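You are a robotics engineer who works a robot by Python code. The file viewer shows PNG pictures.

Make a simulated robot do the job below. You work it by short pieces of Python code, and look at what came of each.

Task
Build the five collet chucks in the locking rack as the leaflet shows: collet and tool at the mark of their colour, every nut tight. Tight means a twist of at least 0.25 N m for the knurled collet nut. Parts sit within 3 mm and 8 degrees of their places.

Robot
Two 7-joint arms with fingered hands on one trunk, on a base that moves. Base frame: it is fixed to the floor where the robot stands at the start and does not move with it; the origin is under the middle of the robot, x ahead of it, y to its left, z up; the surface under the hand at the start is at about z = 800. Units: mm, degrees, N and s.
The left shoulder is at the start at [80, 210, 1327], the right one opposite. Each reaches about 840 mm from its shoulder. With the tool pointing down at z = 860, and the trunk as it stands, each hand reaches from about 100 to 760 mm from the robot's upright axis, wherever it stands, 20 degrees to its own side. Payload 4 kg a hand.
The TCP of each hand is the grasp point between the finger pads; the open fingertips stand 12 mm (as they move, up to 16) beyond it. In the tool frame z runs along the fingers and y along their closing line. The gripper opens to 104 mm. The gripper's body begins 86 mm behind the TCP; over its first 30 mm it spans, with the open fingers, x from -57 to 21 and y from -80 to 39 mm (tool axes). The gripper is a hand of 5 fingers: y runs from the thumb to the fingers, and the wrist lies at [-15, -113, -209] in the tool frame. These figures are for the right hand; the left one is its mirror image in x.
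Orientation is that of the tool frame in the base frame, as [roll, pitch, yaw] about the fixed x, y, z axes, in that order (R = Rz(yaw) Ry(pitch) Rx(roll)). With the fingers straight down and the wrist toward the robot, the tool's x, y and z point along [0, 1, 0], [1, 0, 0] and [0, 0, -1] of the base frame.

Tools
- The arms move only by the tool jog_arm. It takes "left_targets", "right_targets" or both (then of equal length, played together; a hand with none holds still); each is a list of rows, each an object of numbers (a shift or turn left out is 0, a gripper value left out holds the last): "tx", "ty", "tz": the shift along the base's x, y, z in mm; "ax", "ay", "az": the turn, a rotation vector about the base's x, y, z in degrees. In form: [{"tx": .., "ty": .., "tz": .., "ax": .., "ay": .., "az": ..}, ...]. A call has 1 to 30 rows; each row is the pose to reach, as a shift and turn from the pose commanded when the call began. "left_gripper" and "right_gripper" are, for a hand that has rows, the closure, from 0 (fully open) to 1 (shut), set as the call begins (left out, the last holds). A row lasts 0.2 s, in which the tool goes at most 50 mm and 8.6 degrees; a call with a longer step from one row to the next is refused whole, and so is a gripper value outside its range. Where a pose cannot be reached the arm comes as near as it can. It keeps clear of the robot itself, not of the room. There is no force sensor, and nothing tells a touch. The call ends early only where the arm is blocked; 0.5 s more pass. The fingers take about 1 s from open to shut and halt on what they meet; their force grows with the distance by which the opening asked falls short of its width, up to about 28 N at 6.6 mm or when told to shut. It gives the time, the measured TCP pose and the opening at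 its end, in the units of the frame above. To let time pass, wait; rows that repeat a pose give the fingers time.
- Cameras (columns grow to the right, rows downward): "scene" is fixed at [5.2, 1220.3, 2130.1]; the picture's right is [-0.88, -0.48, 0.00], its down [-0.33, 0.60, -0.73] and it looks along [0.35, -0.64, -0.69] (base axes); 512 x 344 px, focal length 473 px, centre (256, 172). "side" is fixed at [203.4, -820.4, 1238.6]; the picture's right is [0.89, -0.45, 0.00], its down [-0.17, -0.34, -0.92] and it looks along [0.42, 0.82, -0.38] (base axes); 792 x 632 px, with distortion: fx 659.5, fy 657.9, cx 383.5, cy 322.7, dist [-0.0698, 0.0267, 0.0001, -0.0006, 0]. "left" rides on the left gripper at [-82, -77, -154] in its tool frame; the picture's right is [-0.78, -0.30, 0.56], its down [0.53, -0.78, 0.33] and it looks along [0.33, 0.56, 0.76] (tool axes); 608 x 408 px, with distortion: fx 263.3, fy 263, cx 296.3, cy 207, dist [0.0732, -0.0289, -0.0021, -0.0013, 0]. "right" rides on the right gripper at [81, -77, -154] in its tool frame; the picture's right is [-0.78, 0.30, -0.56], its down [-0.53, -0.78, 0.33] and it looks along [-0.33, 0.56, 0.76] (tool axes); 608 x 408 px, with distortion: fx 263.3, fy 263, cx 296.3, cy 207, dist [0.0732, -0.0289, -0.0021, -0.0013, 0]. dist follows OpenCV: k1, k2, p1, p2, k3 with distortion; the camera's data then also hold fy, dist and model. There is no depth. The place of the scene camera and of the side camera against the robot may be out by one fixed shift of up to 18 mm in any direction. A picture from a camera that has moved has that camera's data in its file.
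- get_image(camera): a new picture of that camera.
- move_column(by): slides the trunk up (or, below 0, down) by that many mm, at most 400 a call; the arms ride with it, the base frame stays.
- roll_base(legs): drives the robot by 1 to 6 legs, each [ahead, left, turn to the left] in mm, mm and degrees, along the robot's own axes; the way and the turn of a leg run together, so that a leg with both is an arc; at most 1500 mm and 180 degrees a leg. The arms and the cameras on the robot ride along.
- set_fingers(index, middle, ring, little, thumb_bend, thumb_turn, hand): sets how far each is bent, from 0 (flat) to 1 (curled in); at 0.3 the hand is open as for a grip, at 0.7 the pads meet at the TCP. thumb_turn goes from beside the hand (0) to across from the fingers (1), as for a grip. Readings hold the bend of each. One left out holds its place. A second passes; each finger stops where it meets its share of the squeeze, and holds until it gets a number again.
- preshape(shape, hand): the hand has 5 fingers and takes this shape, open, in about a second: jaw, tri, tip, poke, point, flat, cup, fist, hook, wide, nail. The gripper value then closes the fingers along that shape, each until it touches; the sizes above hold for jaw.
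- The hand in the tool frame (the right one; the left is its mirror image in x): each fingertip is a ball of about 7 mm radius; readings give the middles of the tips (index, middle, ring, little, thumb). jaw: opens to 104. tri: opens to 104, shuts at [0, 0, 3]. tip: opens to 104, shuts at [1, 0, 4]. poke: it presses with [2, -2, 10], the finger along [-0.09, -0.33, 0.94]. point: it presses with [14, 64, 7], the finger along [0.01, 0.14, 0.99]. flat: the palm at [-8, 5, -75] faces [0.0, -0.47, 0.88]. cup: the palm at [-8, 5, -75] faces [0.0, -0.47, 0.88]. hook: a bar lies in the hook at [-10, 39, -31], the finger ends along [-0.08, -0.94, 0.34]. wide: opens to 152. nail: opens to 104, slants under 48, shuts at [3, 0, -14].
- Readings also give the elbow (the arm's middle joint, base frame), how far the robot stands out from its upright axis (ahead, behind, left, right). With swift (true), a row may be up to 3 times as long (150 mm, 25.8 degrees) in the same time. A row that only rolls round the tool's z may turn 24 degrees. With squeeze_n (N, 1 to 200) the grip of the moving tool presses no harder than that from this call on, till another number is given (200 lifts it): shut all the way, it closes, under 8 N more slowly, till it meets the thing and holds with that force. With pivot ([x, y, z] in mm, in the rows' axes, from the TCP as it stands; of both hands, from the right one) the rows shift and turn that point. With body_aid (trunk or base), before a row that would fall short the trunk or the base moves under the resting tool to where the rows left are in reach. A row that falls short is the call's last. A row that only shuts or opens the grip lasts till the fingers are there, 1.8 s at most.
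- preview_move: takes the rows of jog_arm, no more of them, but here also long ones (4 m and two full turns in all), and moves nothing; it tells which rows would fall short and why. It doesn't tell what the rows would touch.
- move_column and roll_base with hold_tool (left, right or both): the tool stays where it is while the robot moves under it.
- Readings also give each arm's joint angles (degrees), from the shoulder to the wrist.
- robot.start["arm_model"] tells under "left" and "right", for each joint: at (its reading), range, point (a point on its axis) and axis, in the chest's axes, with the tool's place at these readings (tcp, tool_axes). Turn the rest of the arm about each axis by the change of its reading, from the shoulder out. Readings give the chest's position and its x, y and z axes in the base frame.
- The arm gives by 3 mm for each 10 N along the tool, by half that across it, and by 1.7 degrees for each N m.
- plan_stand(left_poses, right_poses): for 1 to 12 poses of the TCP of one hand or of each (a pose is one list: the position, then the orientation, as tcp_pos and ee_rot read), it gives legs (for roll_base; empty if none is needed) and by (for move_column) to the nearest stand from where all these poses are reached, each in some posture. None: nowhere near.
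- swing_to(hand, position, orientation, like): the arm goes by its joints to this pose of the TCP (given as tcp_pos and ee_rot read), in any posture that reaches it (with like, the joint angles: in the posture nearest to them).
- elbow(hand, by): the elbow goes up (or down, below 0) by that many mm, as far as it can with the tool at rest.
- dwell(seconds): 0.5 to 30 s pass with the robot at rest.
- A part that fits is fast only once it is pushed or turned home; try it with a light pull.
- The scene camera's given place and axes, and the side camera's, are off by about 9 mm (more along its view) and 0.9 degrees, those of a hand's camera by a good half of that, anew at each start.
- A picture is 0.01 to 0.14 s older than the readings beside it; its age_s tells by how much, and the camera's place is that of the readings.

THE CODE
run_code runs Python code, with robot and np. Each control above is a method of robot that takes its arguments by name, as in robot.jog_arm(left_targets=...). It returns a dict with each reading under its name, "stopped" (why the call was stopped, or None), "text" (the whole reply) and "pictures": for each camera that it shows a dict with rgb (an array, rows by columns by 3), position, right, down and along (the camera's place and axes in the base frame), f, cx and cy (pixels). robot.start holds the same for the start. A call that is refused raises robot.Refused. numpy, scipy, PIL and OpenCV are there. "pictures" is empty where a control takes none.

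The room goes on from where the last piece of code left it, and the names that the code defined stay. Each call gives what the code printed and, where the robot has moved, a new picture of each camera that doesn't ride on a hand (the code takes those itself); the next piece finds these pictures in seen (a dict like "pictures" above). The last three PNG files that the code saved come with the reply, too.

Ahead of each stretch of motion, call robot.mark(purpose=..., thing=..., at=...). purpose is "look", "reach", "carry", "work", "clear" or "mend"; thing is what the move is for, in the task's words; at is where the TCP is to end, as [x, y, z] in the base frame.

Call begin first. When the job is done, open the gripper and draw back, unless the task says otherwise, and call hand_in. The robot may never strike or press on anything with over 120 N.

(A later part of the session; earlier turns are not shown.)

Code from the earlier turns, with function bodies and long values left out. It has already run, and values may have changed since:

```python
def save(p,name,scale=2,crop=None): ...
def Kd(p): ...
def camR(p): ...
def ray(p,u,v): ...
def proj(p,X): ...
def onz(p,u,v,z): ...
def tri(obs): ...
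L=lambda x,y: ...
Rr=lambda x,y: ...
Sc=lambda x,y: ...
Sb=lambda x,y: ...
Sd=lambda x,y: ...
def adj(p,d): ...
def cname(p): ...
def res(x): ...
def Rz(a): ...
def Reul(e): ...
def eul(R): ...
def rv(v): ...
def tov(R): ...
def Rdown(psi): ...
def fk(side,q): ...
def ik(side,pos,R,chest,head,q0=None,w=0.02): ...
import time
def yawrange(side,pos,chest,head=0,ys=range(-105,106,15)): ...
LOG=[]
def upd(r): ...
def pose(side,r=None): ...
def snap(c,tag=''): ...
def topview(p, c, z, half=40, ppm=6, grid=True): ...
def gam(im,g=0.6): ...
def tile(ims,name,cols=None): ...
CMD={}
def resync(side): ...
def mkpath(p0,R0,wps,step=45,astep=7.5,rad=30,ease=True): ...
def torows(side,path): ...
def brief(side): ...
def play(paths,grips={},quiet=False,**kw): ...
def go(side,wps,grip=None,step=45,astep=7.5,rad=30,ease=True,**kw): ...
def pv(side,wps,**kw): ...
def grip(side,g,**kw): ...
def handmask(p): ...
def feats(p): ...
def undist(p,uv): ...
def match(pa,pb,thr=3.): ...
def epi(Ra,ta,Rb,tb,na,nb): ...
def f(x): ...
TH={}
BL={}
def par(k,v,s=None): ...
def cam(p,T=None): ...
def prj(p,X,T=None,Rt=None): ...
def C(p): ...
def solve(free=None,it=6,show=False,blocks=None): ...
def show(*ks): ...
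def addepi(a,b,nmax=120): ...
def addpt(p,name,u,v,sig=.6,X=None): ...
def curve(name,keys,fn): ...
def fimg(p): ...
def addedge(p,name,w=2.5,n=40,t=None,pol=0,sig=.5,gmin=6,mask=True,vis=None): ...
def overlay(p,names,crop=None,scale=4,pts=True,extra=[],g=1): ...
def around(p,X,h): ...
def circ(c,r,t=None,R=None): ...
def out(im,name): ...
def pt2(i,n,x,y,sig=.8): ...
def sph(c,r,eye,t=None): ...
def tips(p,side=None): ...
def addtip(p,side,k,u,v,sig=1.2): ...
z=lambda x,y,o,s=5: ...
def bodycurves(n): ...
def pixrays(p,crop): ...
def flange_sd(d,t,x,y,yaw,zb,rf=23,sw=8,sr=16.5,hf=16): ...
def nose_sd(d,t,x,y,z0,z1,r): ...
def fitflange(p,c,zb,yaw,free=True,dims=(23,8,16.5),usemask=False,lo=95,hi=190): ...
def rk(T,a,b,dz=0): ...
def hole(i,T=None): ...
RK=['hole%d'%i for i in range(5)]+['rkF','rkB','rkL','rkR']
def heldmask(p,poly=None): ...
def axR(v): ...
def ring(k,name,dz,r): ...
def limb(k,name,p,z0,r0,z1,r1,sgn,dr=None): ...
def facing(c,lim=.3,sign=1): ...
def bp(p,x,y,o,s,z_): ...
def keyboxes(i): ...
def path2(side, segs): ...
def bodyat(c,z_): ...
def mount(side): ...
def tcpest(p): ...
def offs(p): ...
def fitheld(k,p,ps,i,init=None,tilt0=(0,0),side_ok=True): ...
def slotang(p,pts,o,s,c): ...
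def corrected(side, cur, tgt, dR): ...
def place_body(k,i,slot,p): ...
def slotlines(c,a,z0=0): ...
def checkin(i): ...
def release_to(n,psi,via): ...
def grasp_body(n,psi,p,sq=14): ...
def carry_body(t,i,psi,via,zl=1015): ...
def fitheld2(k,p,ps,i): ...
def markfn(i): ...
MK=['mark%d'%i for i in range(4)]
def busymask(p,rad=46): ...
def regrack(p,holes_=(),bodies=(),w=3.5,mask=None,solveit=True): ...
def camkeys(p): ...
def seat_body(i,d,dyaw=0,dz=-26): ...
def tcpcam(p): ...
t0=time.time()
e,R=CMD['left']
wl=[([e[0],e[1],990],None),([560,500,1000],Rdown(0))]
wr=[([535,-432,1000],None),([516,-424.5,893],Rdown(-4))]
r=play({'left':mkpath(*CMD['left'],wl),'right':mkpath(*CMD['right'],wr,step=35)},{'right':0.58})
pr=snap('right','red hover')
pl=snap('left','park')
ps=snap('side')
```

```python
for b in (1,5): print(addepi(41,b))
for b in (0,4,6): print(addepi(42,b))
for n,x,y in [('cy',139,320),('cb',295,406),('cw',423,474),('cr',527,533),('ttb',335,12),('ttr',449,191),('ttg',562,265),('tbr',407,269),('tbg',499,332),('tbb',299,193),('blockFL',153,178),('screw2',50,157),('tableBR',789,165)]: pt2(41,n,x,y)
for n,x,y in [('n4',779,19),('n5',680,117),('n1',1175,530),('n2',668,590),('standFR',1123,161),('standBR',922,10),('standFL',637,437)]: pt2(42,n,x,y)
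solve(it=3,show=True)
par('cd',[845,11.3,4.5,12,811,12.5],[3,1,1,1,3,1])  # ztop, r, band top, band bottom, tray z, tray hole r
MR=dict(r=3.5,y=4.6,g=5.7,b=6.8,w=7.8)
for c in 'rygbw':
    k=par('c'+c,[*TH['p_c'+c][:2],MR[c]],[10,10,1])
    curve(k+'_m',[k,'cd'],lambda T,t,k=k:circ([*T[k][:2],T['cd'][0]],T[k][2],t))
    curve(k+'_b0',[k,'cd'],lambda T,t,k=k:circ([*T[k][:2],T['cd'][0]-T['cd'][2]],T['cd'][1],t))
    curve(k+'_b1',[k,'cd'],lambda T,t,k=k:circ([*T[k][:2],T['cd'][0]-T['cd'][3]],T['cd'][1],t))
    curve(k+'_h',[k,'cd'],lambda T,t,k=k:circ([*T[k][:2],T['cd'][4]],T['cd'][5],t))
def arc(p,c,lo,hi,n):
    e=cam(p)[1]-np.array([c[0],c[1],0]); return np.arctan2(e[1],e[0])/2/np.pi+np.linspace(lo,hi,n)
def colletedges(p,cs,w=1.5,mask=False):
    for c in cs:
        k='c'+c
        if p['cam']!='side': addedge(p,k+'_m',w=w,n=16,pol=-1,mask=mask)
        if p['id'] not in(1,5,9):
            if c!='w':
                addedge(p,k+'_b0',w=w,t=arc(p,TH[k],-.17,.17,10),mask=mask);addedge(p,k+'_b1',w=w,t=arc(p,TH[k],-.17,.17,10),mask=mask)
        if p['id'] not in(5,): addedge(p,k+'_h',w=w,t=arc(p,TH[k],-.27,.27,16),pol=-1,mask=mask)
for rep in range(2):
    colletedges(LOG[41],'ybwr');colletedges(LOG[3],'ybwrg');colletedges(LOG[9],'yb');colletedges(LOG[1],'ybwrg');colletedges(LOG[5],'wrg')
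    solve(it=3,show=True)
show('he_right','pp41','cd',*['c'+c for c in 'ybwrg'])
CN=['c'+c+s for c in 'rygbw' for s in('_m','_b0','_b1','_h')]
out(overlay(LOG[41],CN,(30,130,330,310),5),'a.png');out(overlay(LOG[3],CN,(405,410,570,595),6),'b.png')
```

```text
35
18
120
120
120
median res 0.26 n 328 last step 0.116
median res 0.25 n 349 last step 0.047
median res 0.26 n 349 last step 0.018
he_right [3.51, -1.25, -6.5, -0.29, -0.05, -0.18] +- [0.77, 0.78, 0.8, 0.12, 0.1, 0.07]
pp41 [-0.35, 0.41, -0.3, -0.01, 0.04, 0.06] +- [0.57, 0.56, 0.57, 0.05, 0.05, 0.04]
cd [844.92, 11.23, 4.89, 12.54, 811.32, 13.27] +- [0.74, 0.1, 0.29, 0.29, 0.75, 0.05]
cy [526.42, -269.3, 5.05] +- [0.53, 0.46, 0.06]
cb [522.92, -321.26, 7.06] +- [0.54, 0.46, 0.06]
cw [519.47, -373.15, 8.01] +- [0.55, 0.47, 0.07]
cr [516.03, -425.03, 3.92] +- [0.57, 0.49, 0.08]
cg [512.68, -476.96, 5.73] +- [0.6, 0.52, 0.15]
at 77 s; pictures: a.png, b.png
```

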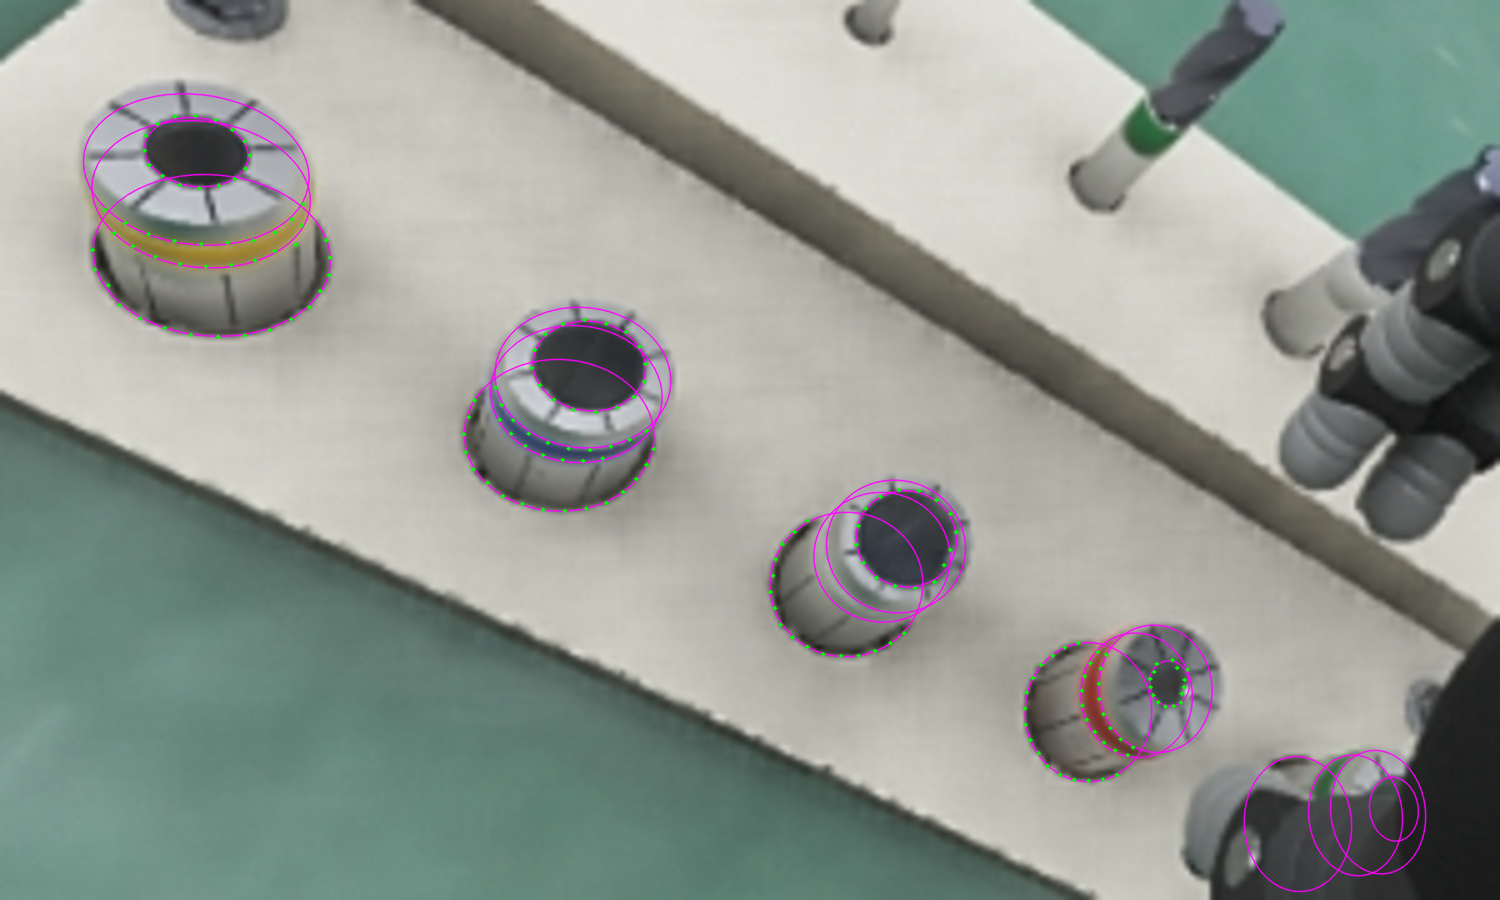

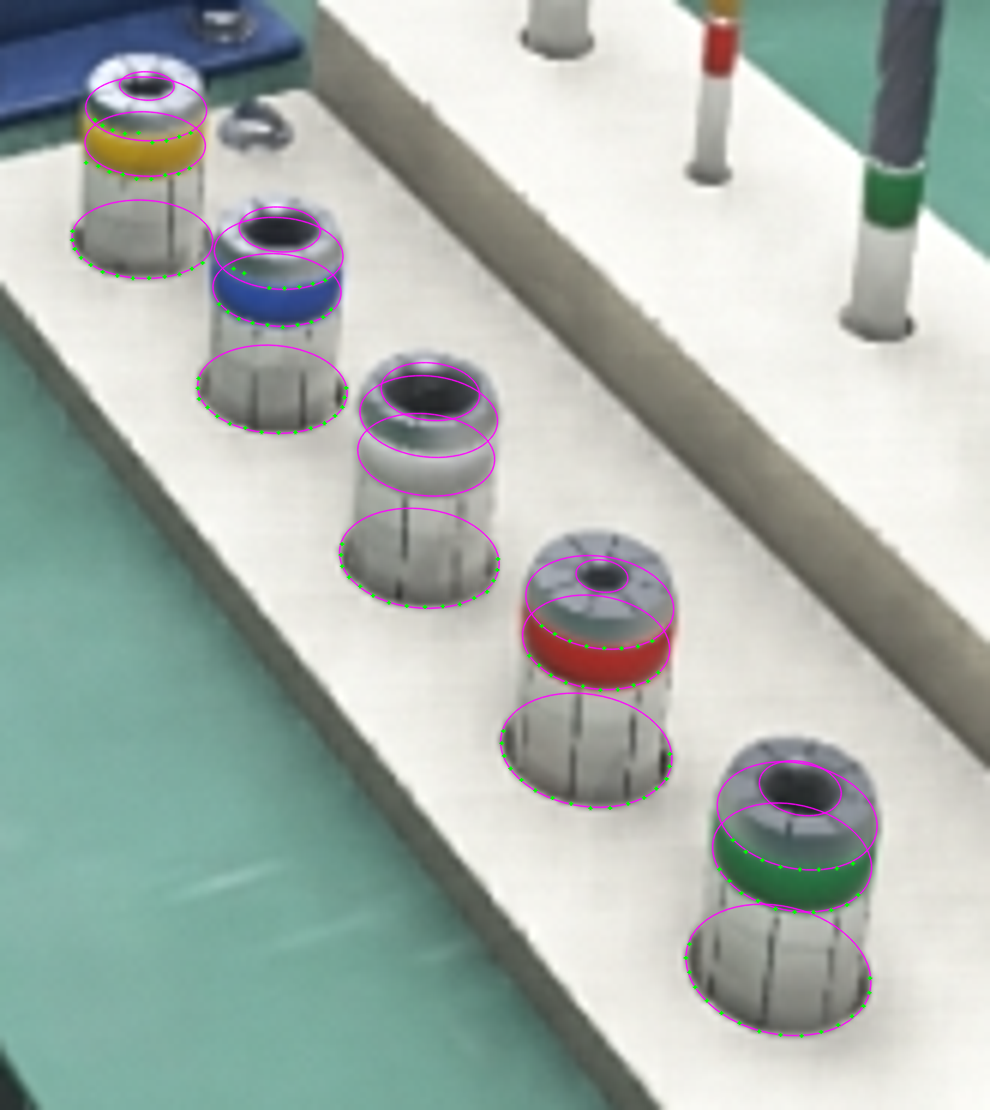

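```python
p=LOG[41]
for k,(x,y) in {0:(1322,447),1:(1402,497),4:(1237,823)}.items():
    print(prj(p,tips(p)[k])[0]-z(x,y,(30,130))); addtip(p,'right',k,*z(x,y,(30,130)),1.2 if k<4 else 1.6)
solve(it=3);show('he_right','cr','cd')
_mount=mount
def mount(side):
    m,Rm,s=_mount(side); ml=_mount('left')[0]; nl=sum(q['cam']=='left' for q in LOG); mr=_mount('right')[0]; nr=sum(q['cam']=='right' for q in LOG)
    mm=(ml*nl+mr*[-1,1,1]*nr)/(nl+nr)
    return (mm if side=='left' else mm*[-1,1,1]),Rm,s
print(tcpcam(p)[0],pose('right')[0],CMD['right'][0])
def tcpbest(p):
    # the registered camera place counts twice, the reading once
    return (2*tcpcam(p)[0]+pose(p['cam'],p['rd'])[0])/3
def offs(p): return tcpbest(p)-CMD[p['cam']][0]
def grasp_collet(c,p,sq=9):
    R=CMD['right'][1]; t=np.array([*TH['c'+c][:2],TH['cd'][0]-3.5])-0.8*R[:,1]-offs(p)
    go('right',[(t+[0,0,28],R),(t,R)],step=25)
    r=grip('right',1.0,squeeze_n=sq);print(r['right_fingertips'])
    return t
t=grasp_collet('r',p)
p=snap('right','red shut');ps=snap('side');print(p['id'],ps['id'])
tile([overlay(p,['cr'+s for s in('_m','_b0','_b1','_h')],(230,200,350,320),6,g=.7),overlay(ps,['cr'+s for s in('_m','_b0','_b1','_h')],(455,450,575,570),6,g=.7)],'a.png')
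```

```text
[ 0.6 -0.4]
[ 0.7 -2.1]
[ 2.4 -2.2]
he_right [3.74, -1.42, -6.31, -0.25, -0.06, -0.19] +- [0.74, 0.77, 0.78, 0.12, 0.1, 0.07]
cr [516.47, -425.07, 3.92] +- [0.48, 0.42, 0.08]
cd [845.2, 11.21, 4.92, 12.57, 811.62, 13.26] +- [0.69, 0.1, 0.29, 0.29, 0.7, 0.05]
[ 515.8 -422.9  895.9] [ 516.6 -423.9  896.4] [ 516.  -424.5  893. ]
right t 78.2 pos [ 515.4 -424.9  838.9] rot [-180.0, -0.2, 86.1] err [-0.2  1.4  0.2] [ 0.2 -0.   0.1] open 44.7 elbow [261.0, -163.9, 1030.8] q [92.6, -4.7, -30.6, 93.7, 30.4, -71.4, -63.7]
right t 80.5 pos [ 515.4 -425.   839.1] rot [-180.0, -0.1, 86.1] err [-0.2  1.3  0.4] [ 0.1 -0.   0.1] open 17.9 elbow [261.0, -163.9, 1030.8] q [92.7, -4.7, -30.6, 93.8, 30.4, -71.4, -63.7]
[[8.9, 13.6, 2.7], [-7.5, 13.4, 3.5], [-25.0, -7.7, -60.6], [-36.1, -7.9, -66.7], [-0.2, -16.5, 2.3]]
44 45
at 81 s; pictures: scene, side, a.png
```

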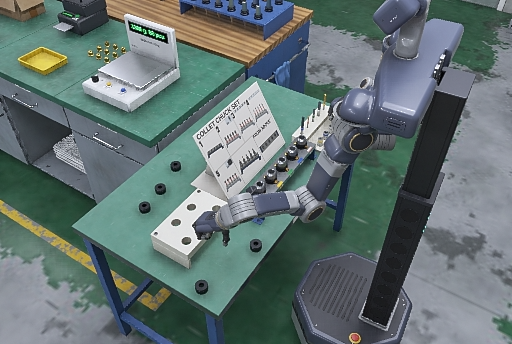

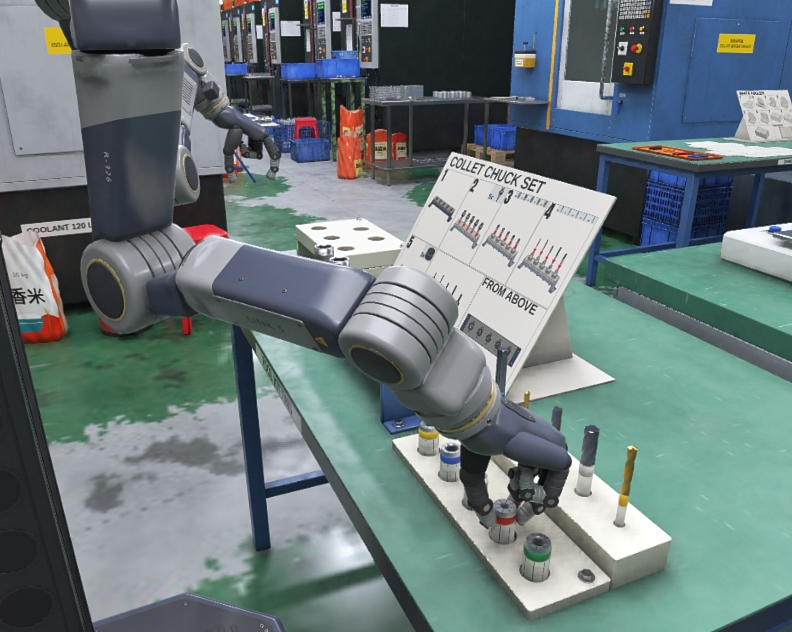

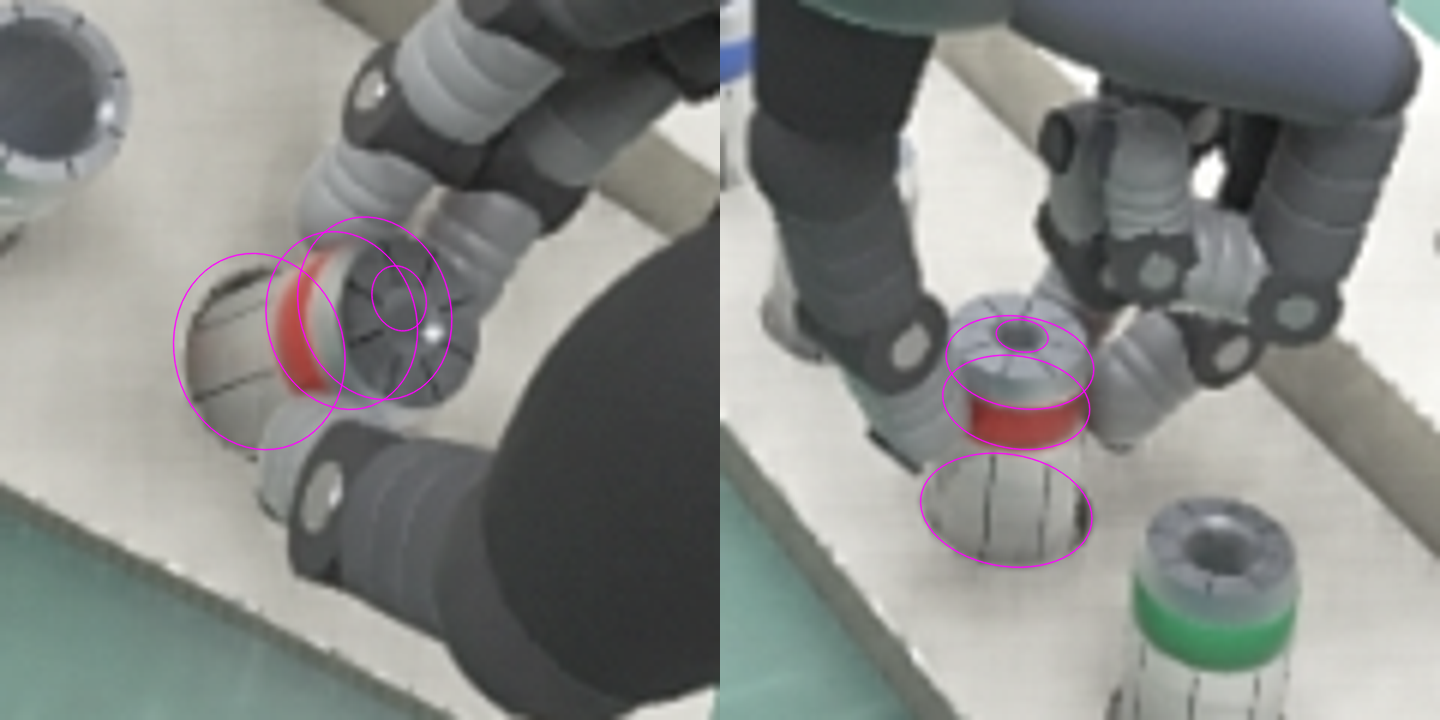

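```python
def carry_collet(t,i,psi,zh=980):
    R=Rdown(psi); h=hole(i); e=np.array([h[0],h[1],zh])
    robot.mark(purpose='carry',thing='collet',at=[h[0],h[1],938])
    w=[([t[0],t[1],905],None),([530,max(t[1]+40,-235),997],None),([e[0],e[1]-15,997],R),(e,R)]
    r=go('right',w,rad=30);print(r['right_fingertips'])
    return snap('right','chover%d'%i),snap('side','chover%d'%i)
pv('right',[([515,-425,905],None),([530,-235,997],None),([580,171,997],Rdown(10)),([580,171,937],Rdown(10))])
p,ps=carry_collet(t,0,10);print(p['id'],ps['id'])
out(overlay(p,RK+MK,None,2.3),'r.png');save(ps,'s.png',6,(270,180,450,370))
```

```text
every row is in reach
right fingertips at the last pose, as now bent (base frame): [[591.0, 183.0, 936.0], [594.0, 166.0, 936.0], [576.0, 146.0, 1000.0], [578.0, 135.0, 1006.0], [563.0, 169.0, 937.0]]
right t 85.9 pos [578.8 171.9 983.6] rot [179.9, 0.4, 99.9] err [-1.2  1.4  3.6] [-0.4 -0.2 -0.1] open 18.0 elbow [396.6, -128.7, 1069.1] q [-35.5, 34.1, -36.2, 83.1, -12.5, -92.1, 57.5]
[[8.9, 13.6, 2.7], [-8.5, 12.7, 3.0], [-24.9, -4.5, -65.4], [-38.1, -5.2, -71.4], [1.3, -15.6, 2.5]]
46 47
at 86 s; pictures: scene, side, r.png, s.png
```

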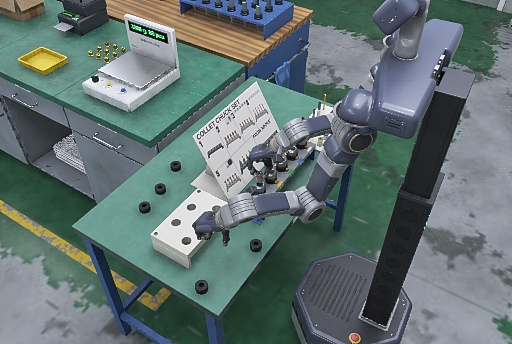

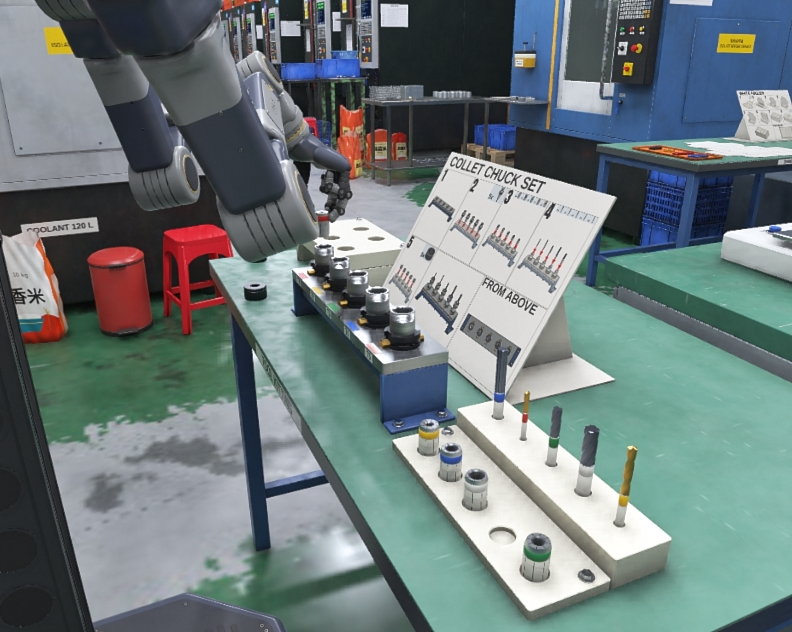

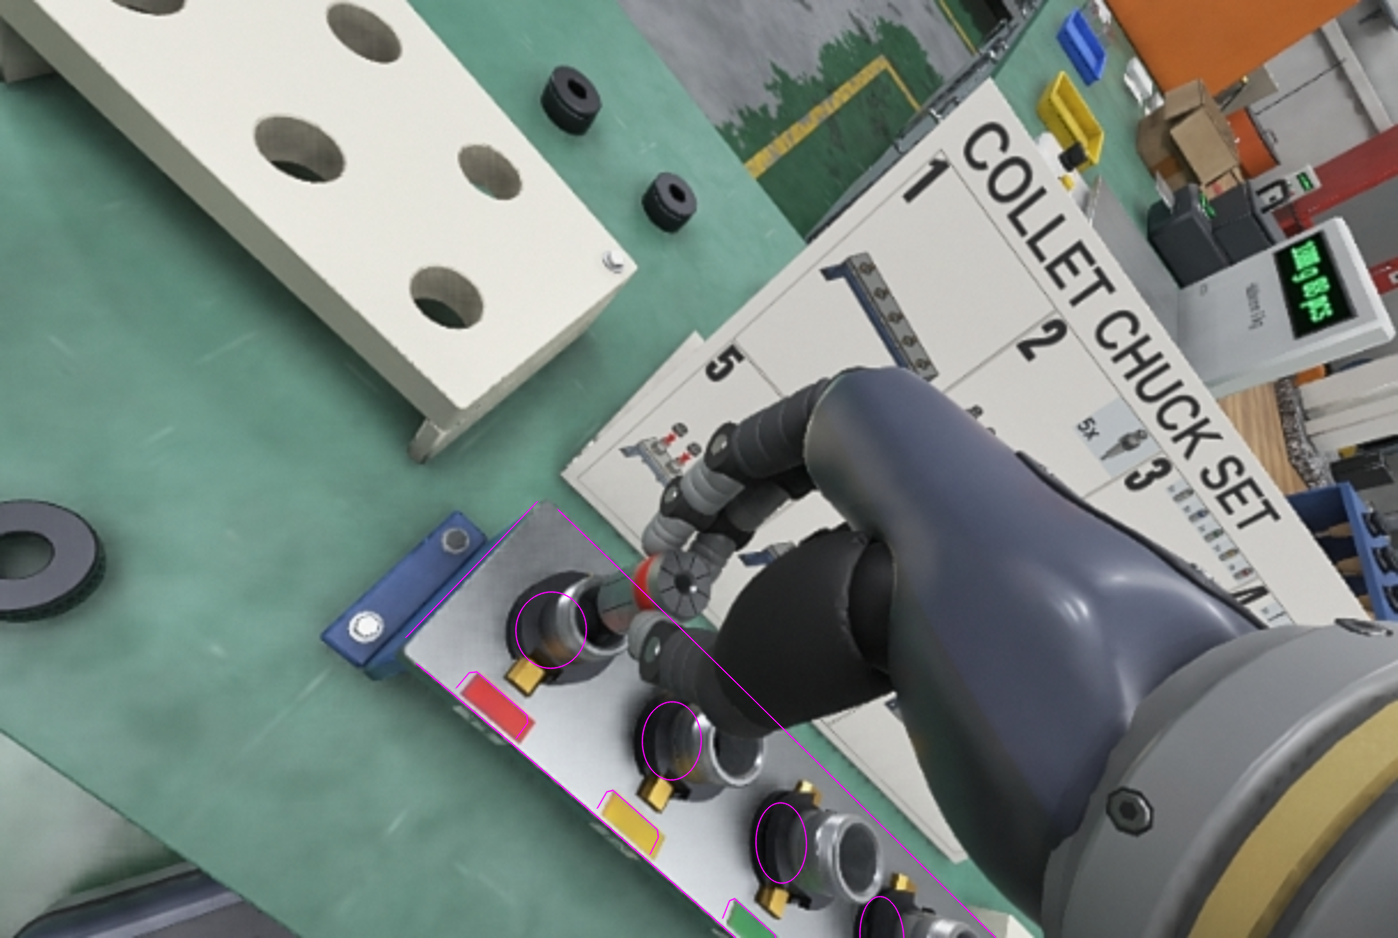

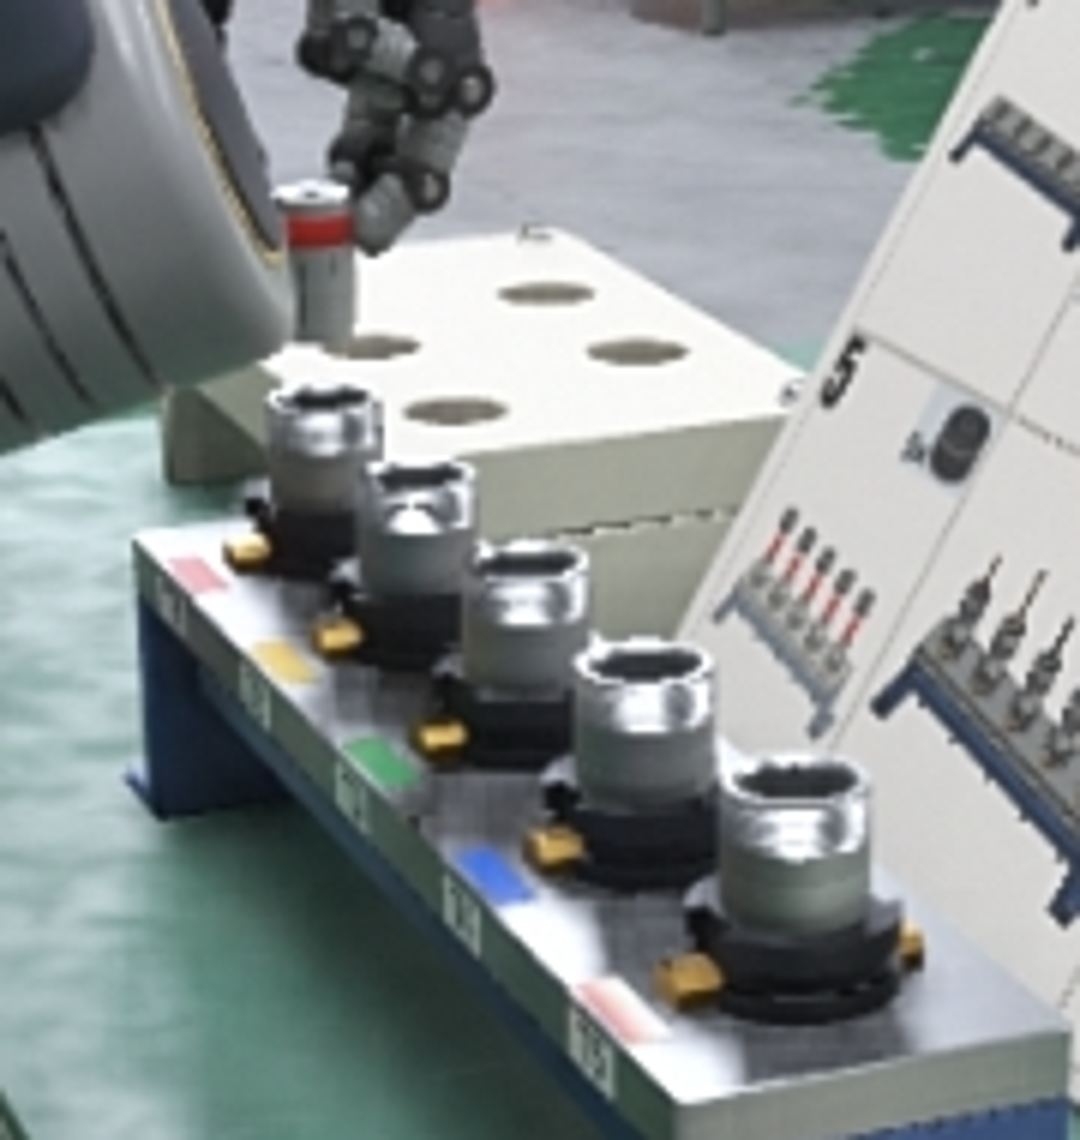

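```python
p=LOG[46]
def pt3(i,n,x,y,s,sig=.8): addpt(LOG[i],'p_'+n,x/s-.5,y/s-.5,sig)
for n,x,y in [('n5',577,89),('n4',674,190),('standBR',637,266),('standFR',459,407),('rackBL',545,501),('rackFL',403,651)]: pt3(46,n,x,y,2.3)
print(addepi(46,41),addepi(44,41),addepi(46,1),addepi(46,5),addepi(46,6),addepi(46,42))
regrack(p,w=4.5)
for rep in range(2):
    colletedges(LOG[44],'ybw',w=3 if rep==0 else 1.5); solve(free=['pp44'])
solve(it=3,show=True)
regrack(p,w=2)
par('bt',[931,12.3],[2,1])
for i in range(5):
    k=par('s%d'%i,[0,0],[.6,.6])
    curve('bore%d'%i,[k,'rk','bt'],lambda T,t,i=i:circ([*(hole(i,T)[:2]+T['s%d'%i]),T['bt'][0]],T['bt'][1],t))
def btop(i): return np.array([*(hole(i)[:2]+TH['s%d'%i]),TH['bt'][0]])
BN=['bore%d'%i for i in range(5)]
for rep in range(2):
    for j,ii in [(46,(1,2)),(27,(3,4)),(32,(2,3)),(37,(1,2)),(16,(4,))]:
        for i in ii: addedge(LOG[j],'bore%d'%i,w=2,n=24,pol=-1,mask=busymask(LOG[j],20) if j!=46 else False)
    solve(it=3,show=True)
show('he_left','he_right','pp41','pp44','pp46','rk','bt','s0','s1','s2','s3','s4','cd','cr')
out(overlay(p,RK+MK+BN,(150,200,420,408),5),'a.png');out(overlay(LOG[27],RK+MK+BN,(360,60,608,290),5),'b.png')
```

```text
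0 110 0 0 0 16
reg 46 [20, 0, 12, 0, 13, 8, 0] [0.52, 1.69, -1.08, 0.04, 0.01, -0.04] [0.19, 0.28, 0.38, 0.05, 0.03, 0.04]
median res 0.26 n 361 last step 0.127
reg 46 [20, 0, 13, 0, 13, 8, 0] [0.27, 0.66, -0.86, 0.01, -0.01, -0.02] [0.19, 0.28, 0.38, 0.05, 0.03, 0.04]
median res 0.27 n 371 last step 0.136
median res 0.26 n 371 last step 0.044
he_left [-6.04, -2.56, 2.04, -0.24, -0.37, -0.24] +- [0.39, 0.38, 0.58, 0.06, 0.05, 0.04]
he_right [2.77, -2.51, -6.48, -0.34, 0.01, -0.23] +- [0.56, 0.55, 0.62, 0.08, 0.08, 0.05]
pp41 [-0.65, -0.41, -0.01, -0.03, 0.05, 0.04] +- [0.42, 0.42, 0.43, 0.05, 0.05, 0.03]
pp44 [0.46, 1.08, 0.44, 0.04, -0.01, 0.06] +- [0.45, 0.43, 0.48, 0.05, 0.06, 0.03]
pp46 [0.23, 0.74, -0.82, -0.0, -0.01, -0.02] +- [0.5, 0.52, 0.54, 0.05, 0.05, 0.05]
rk [569.81, 14.34, 885.44, -3.7, 78.03, 16.41] +- [0.38, 0.34, 0.54, 0.04, 0.06, 0.04]
bt [931.46, 13.04] +- [0.55, 0.03]
s0 [0.0, 0.0] +- 0
s1 [0.12, 0.4] +- [0.16, 0.12]
s2 [0.48, 0.16] +- [0.14, 0.1]
s3 [-0.6, 0.42] +- [0.15, 0.11]
s4 [0.82, -0.44] +- [0.16, 0.15]
cd [845.48, 11.19, 4.96, 12.54, 811.95, 13.26] +- [0.63, 0.09, 0.26, 0.26, 0.65, 0.04]
cr [516.3, -425.04, 3.92] +- [0.45, 0.4, 0.08]
at 86 s; pictures: a.png, b.png
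```

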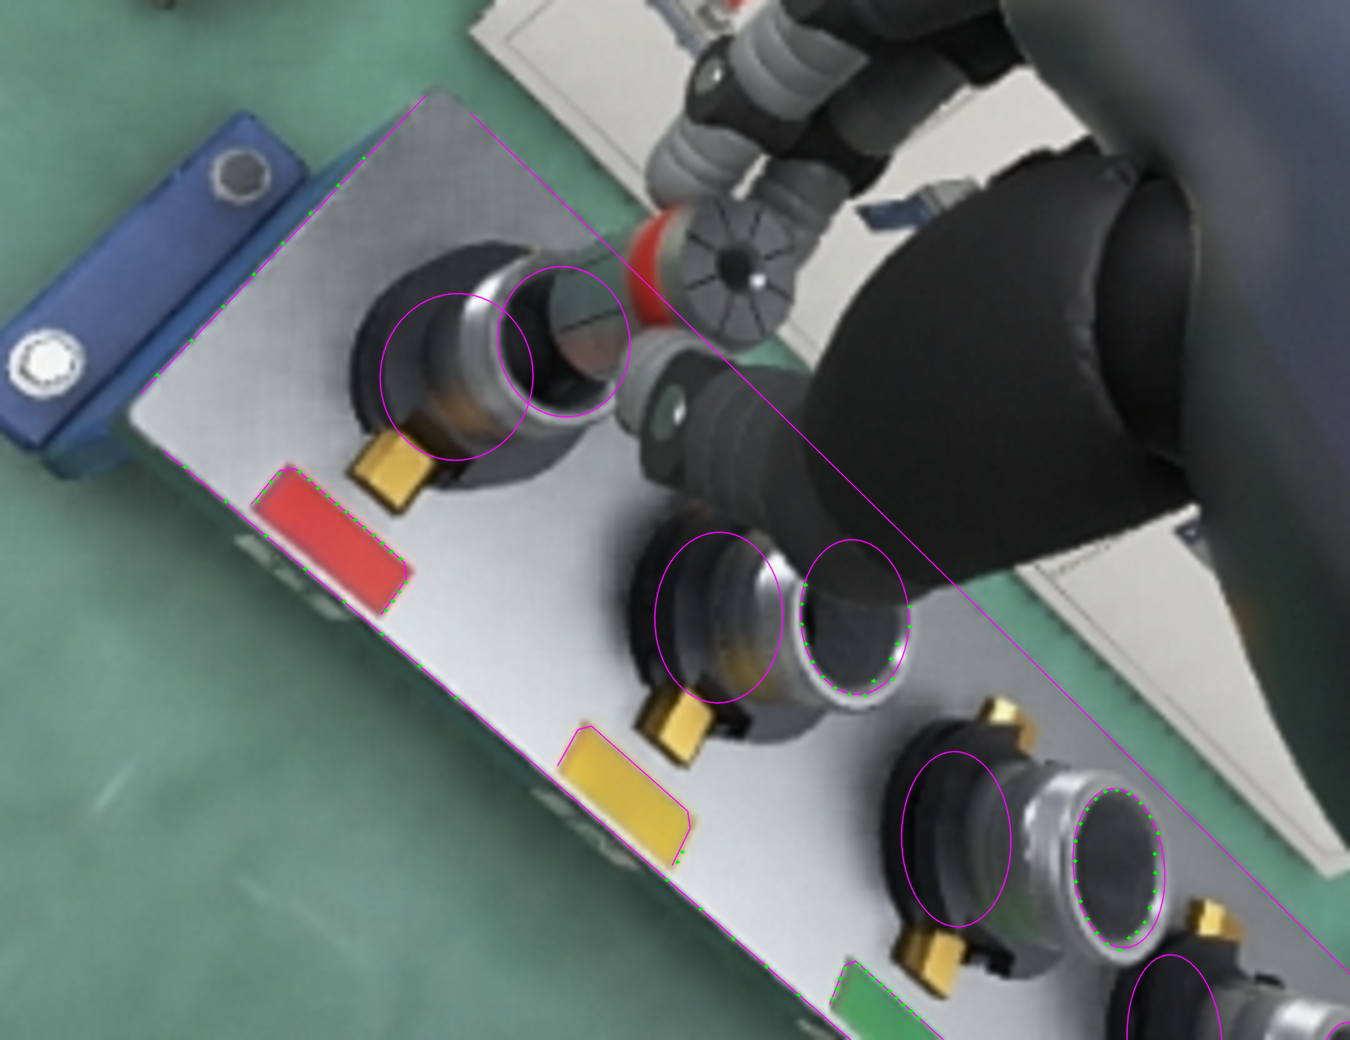

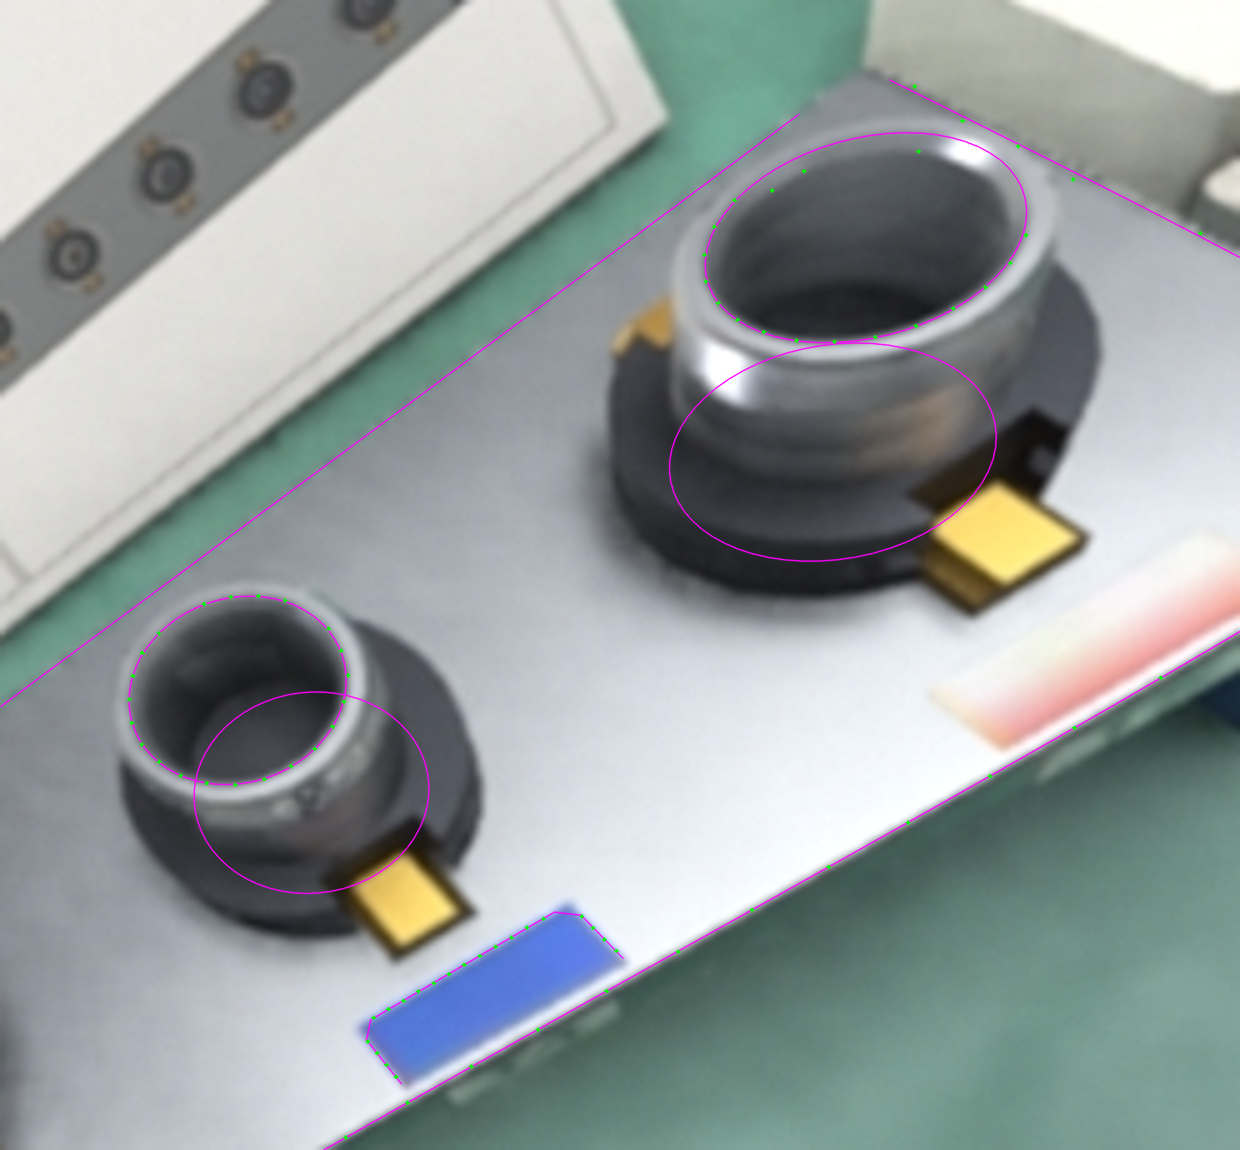

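```python
par('cl',[43,9.8],[2,1])  # collet length, bottom radius
def fitcollet(c,p,ps,i,hgt=6.2,side_ok=True):
    k='H%s%d'%(c,p['id']); tc=tcpbest(p);Rc=tcpcam(p)[1]; TH.pop(k,None); par(k,[*(tc+[0,0,hgt]),0,0],[2,2,1,2,2])
    ring(k,k+'_m',0,TH['c'+c][2]);ring(k,k+'_b0',-4.96,11.2);ring(k,k+'_b1',-12.54,11.2)
    curve(k+'_e',[k,'cl'],lambda T,t:circ(T[k][:3]+axR(T[k])@[0,0,-T['cl'][0]],T['cl'][1],t,axR(T[k])))
    limb(k,k+'_s1',ps,-5,11.3,-18,11.3,1);limb(k,k+'_s2',ps,-5,11.3,-18,11.3,-1)
    for rep in range(3):
        w=3 if rep==0 else 1.5
        addedge(p,k+'_m',w=w,n=16,pol=-1,mask=False)
        if c!='w':
            for s_ in('_b0','_b1'): addedge(p,k+s_,w=min(w,2),t=arc(p,TH[k],-.2,.08,10),mask=False)
            if side_ok:
                for s_ in('_b0','_b1'): addedge(ps,k+s_,w=1.5,t=arc(ps,TH[k],-.12,.12,8))
        addedge(p,k+'_e',w=w,t=arc(p,TH[k],-.2,.1,12),mask=False)
        if side_ok: addedge(ps,k+'_e',w=2,t=arc(ps,TH[k],-.15,.15,8))
        solve(free=[k]+(['cl'] if c=='r' else []))
    v=TH[k]; b=v[:3]+axR(v)@[0,0,-TH['cl'][0]]; print('held',v,'bottom',b,'bore',btop(i),'tcp',tc,'offs',offs(p),TH['cl'])
    N=[k+s for s in('_m','_b0','_b1','_e')]+['bore%d'%i]; a=prj(ps,b)[0]
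    tile([overlay(p,N,(215,220,325,310),8,g=.7),overlay(ps,N,(a[0]-25,a[1]-38,a[0]+25,a[1]+22),12,g=.8)],'a.png')
    return k,b
k,b=fitcollet('r',p,ps,0)
```

```text
held [580.2 172.7 988.7   0.4   0.9] bottom [579.6 172.9 948.7] bore [579.9 170.1 931.5] tcp [579.1 172.  983.4] offs [-0.8  1.5  3.4] [40.   9.7]
at 86 s; pictures: a.png
```

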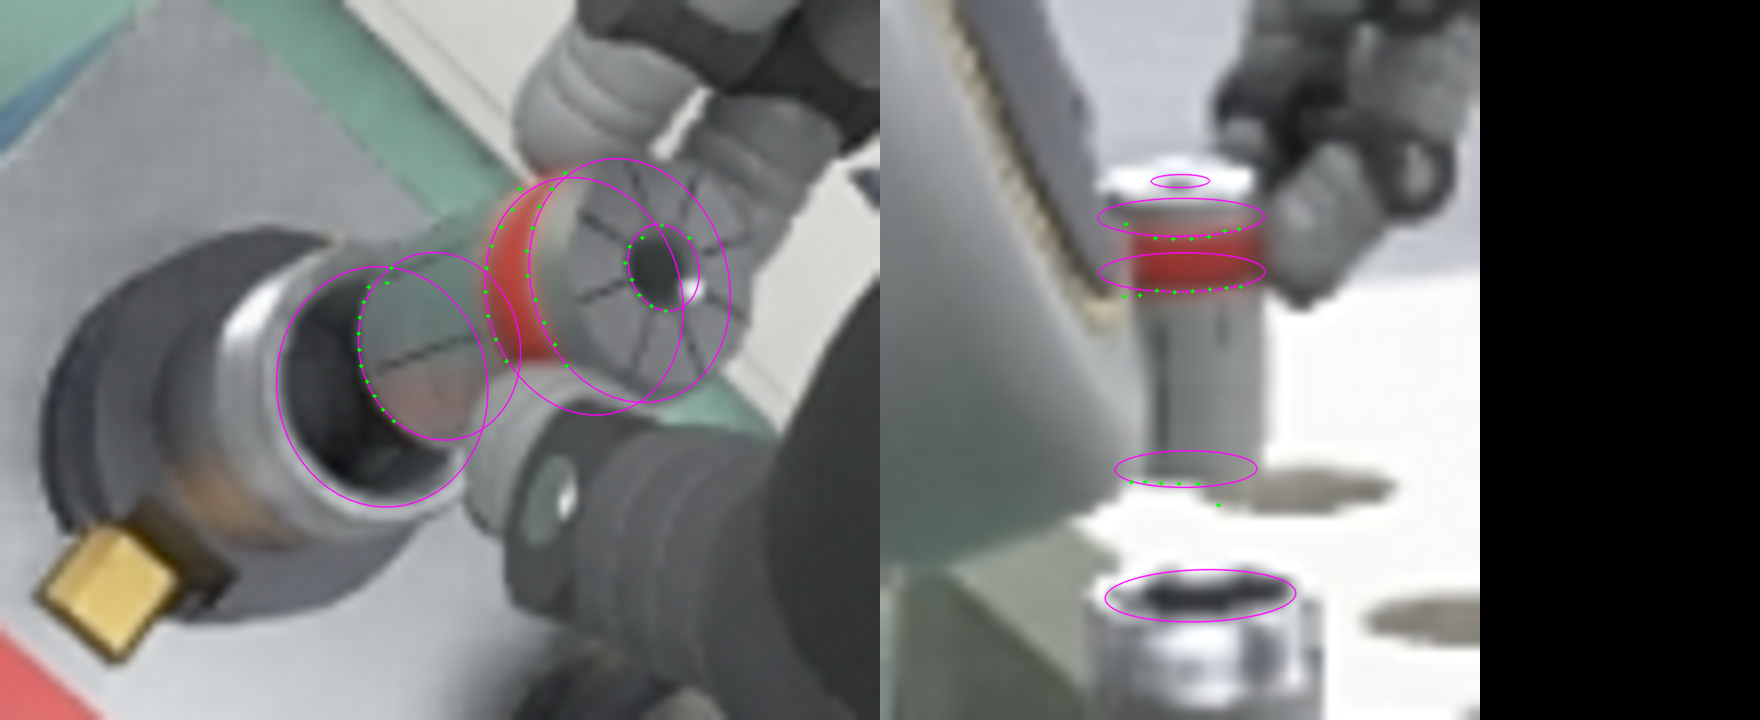

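```python
def seat_collet(k,i,p,ztcp=941):
    v=TH[k]; mid=v[:3]+axR(v)@[0,0,-28]; e,R=CMD['right']; d=btop(i)-mid; dz=ztcp-tcpbest(p)[2]
    e=e+[d[0],d[1],0]
    r=play({'right':[(e+[0,0,dz*f],R) for f in (.15,.33,.55,.75,.9,1)]});print(r['right_fingertips'])
def checkcollet(i):
    p=snap('right','cin');ps=snap('side','cin');print(p['id'],ps['id']); a=prj(ps,btop(i))[0]
    ex=[circ(btop(i),13),circ(btop(i)+[0,0,12.5],10)]
    tile([overlay(p,[],(215,210,345,310),7,extra=ex,g=.7),overlay(ps,[],(a[0]-30,a[1]-35,a[0]+30,a[1]+25),12,extra=ex,g=.8)],'a.png')
    return p,ps
seat_collet(k,0,p)
p,ps=checkcollet(0)
```

```text
right t 87.5 pos [580.  169.7 943.8] rot [179.4, 0.1, 100.1] err [-0.1  2.   6.2] [ 0.  -0.6  0.1] open 17.6 elbow [385.6, -143.8, 1059.9] q [-34.6, 30.1, -37.0, 80.0, -14.7, -85.3, 59.5]
[[8.9, 12.9, 2.8], [-9.1, 14.0, 3.2], [-25.1, -4.2, -64.6], [-38.1, -5.2, -71.4], [1.3, -15.6, 2.5]]
48 49
at 88 s; pictures: scene, side, a.png
```

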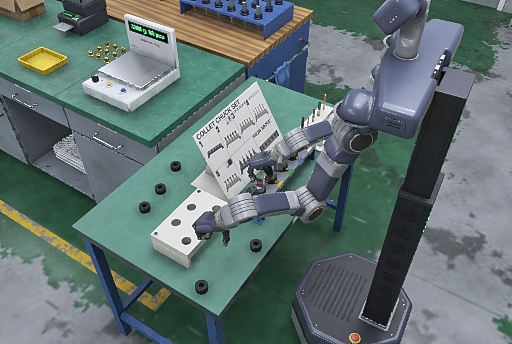

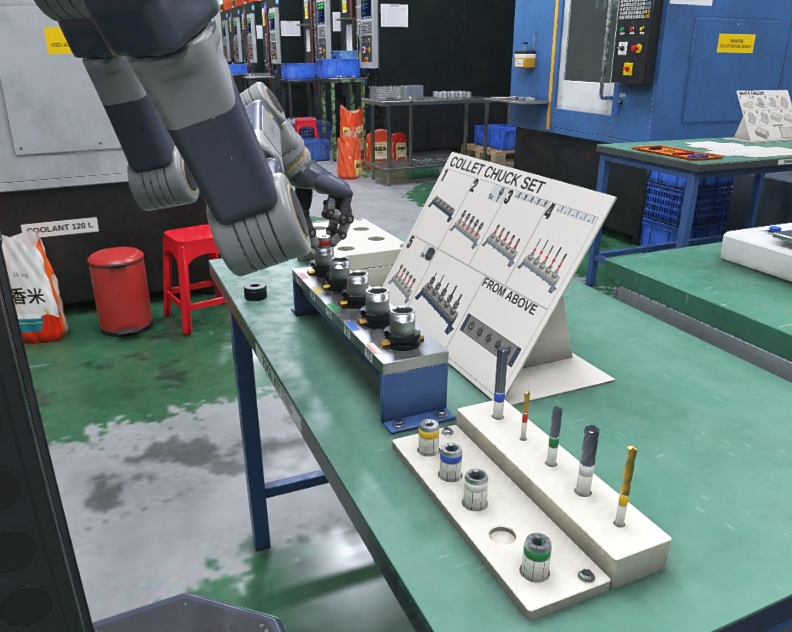

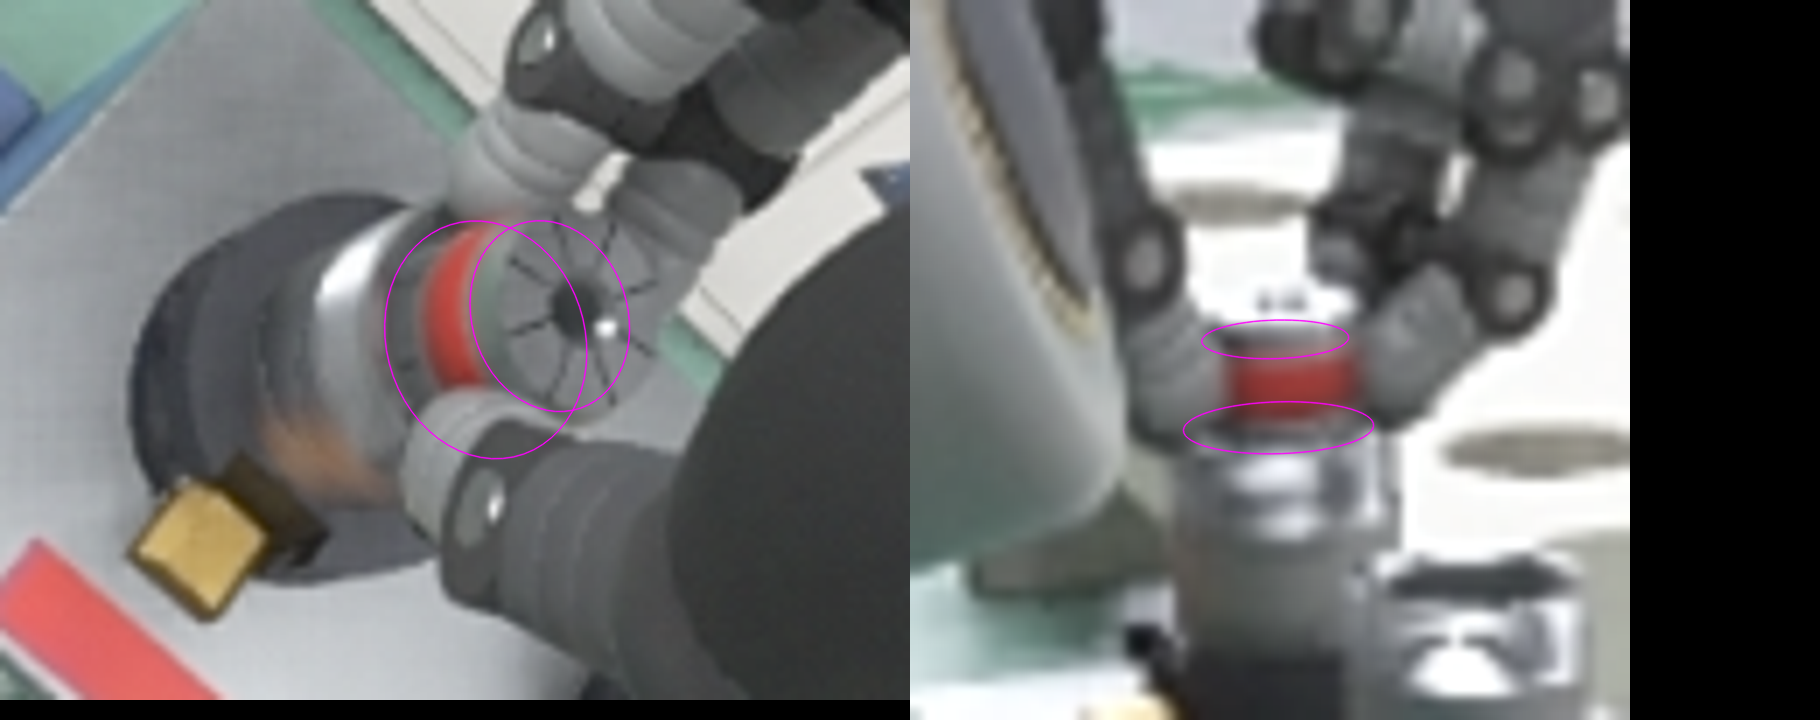

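```python
robot.mark(purpose='clear',thing='red collet',at=[580,170,985])
e,R=CMD['right']
r=play({'right':[(e+[0,0,2],R),(e+[0,0,3],R),(e+[0,0,3],R)]},{'right':0.6})
p,ps=checkcollet(0)
```

```text
right t 88.6 pos [579.9 167.7 942.4] rot [180.0, 0.2, 100.1] err [-0.2 -0.   1.8] [-0.2 -0.   0.1] open 38.8 elbow [385.6, -143.8, 1059.9] q [-34.6, 30.2, -36.9, 80.0, -14.3, -85.7, 59.2]
50 51
at 89 s; pictures: scene, side, a.png
```

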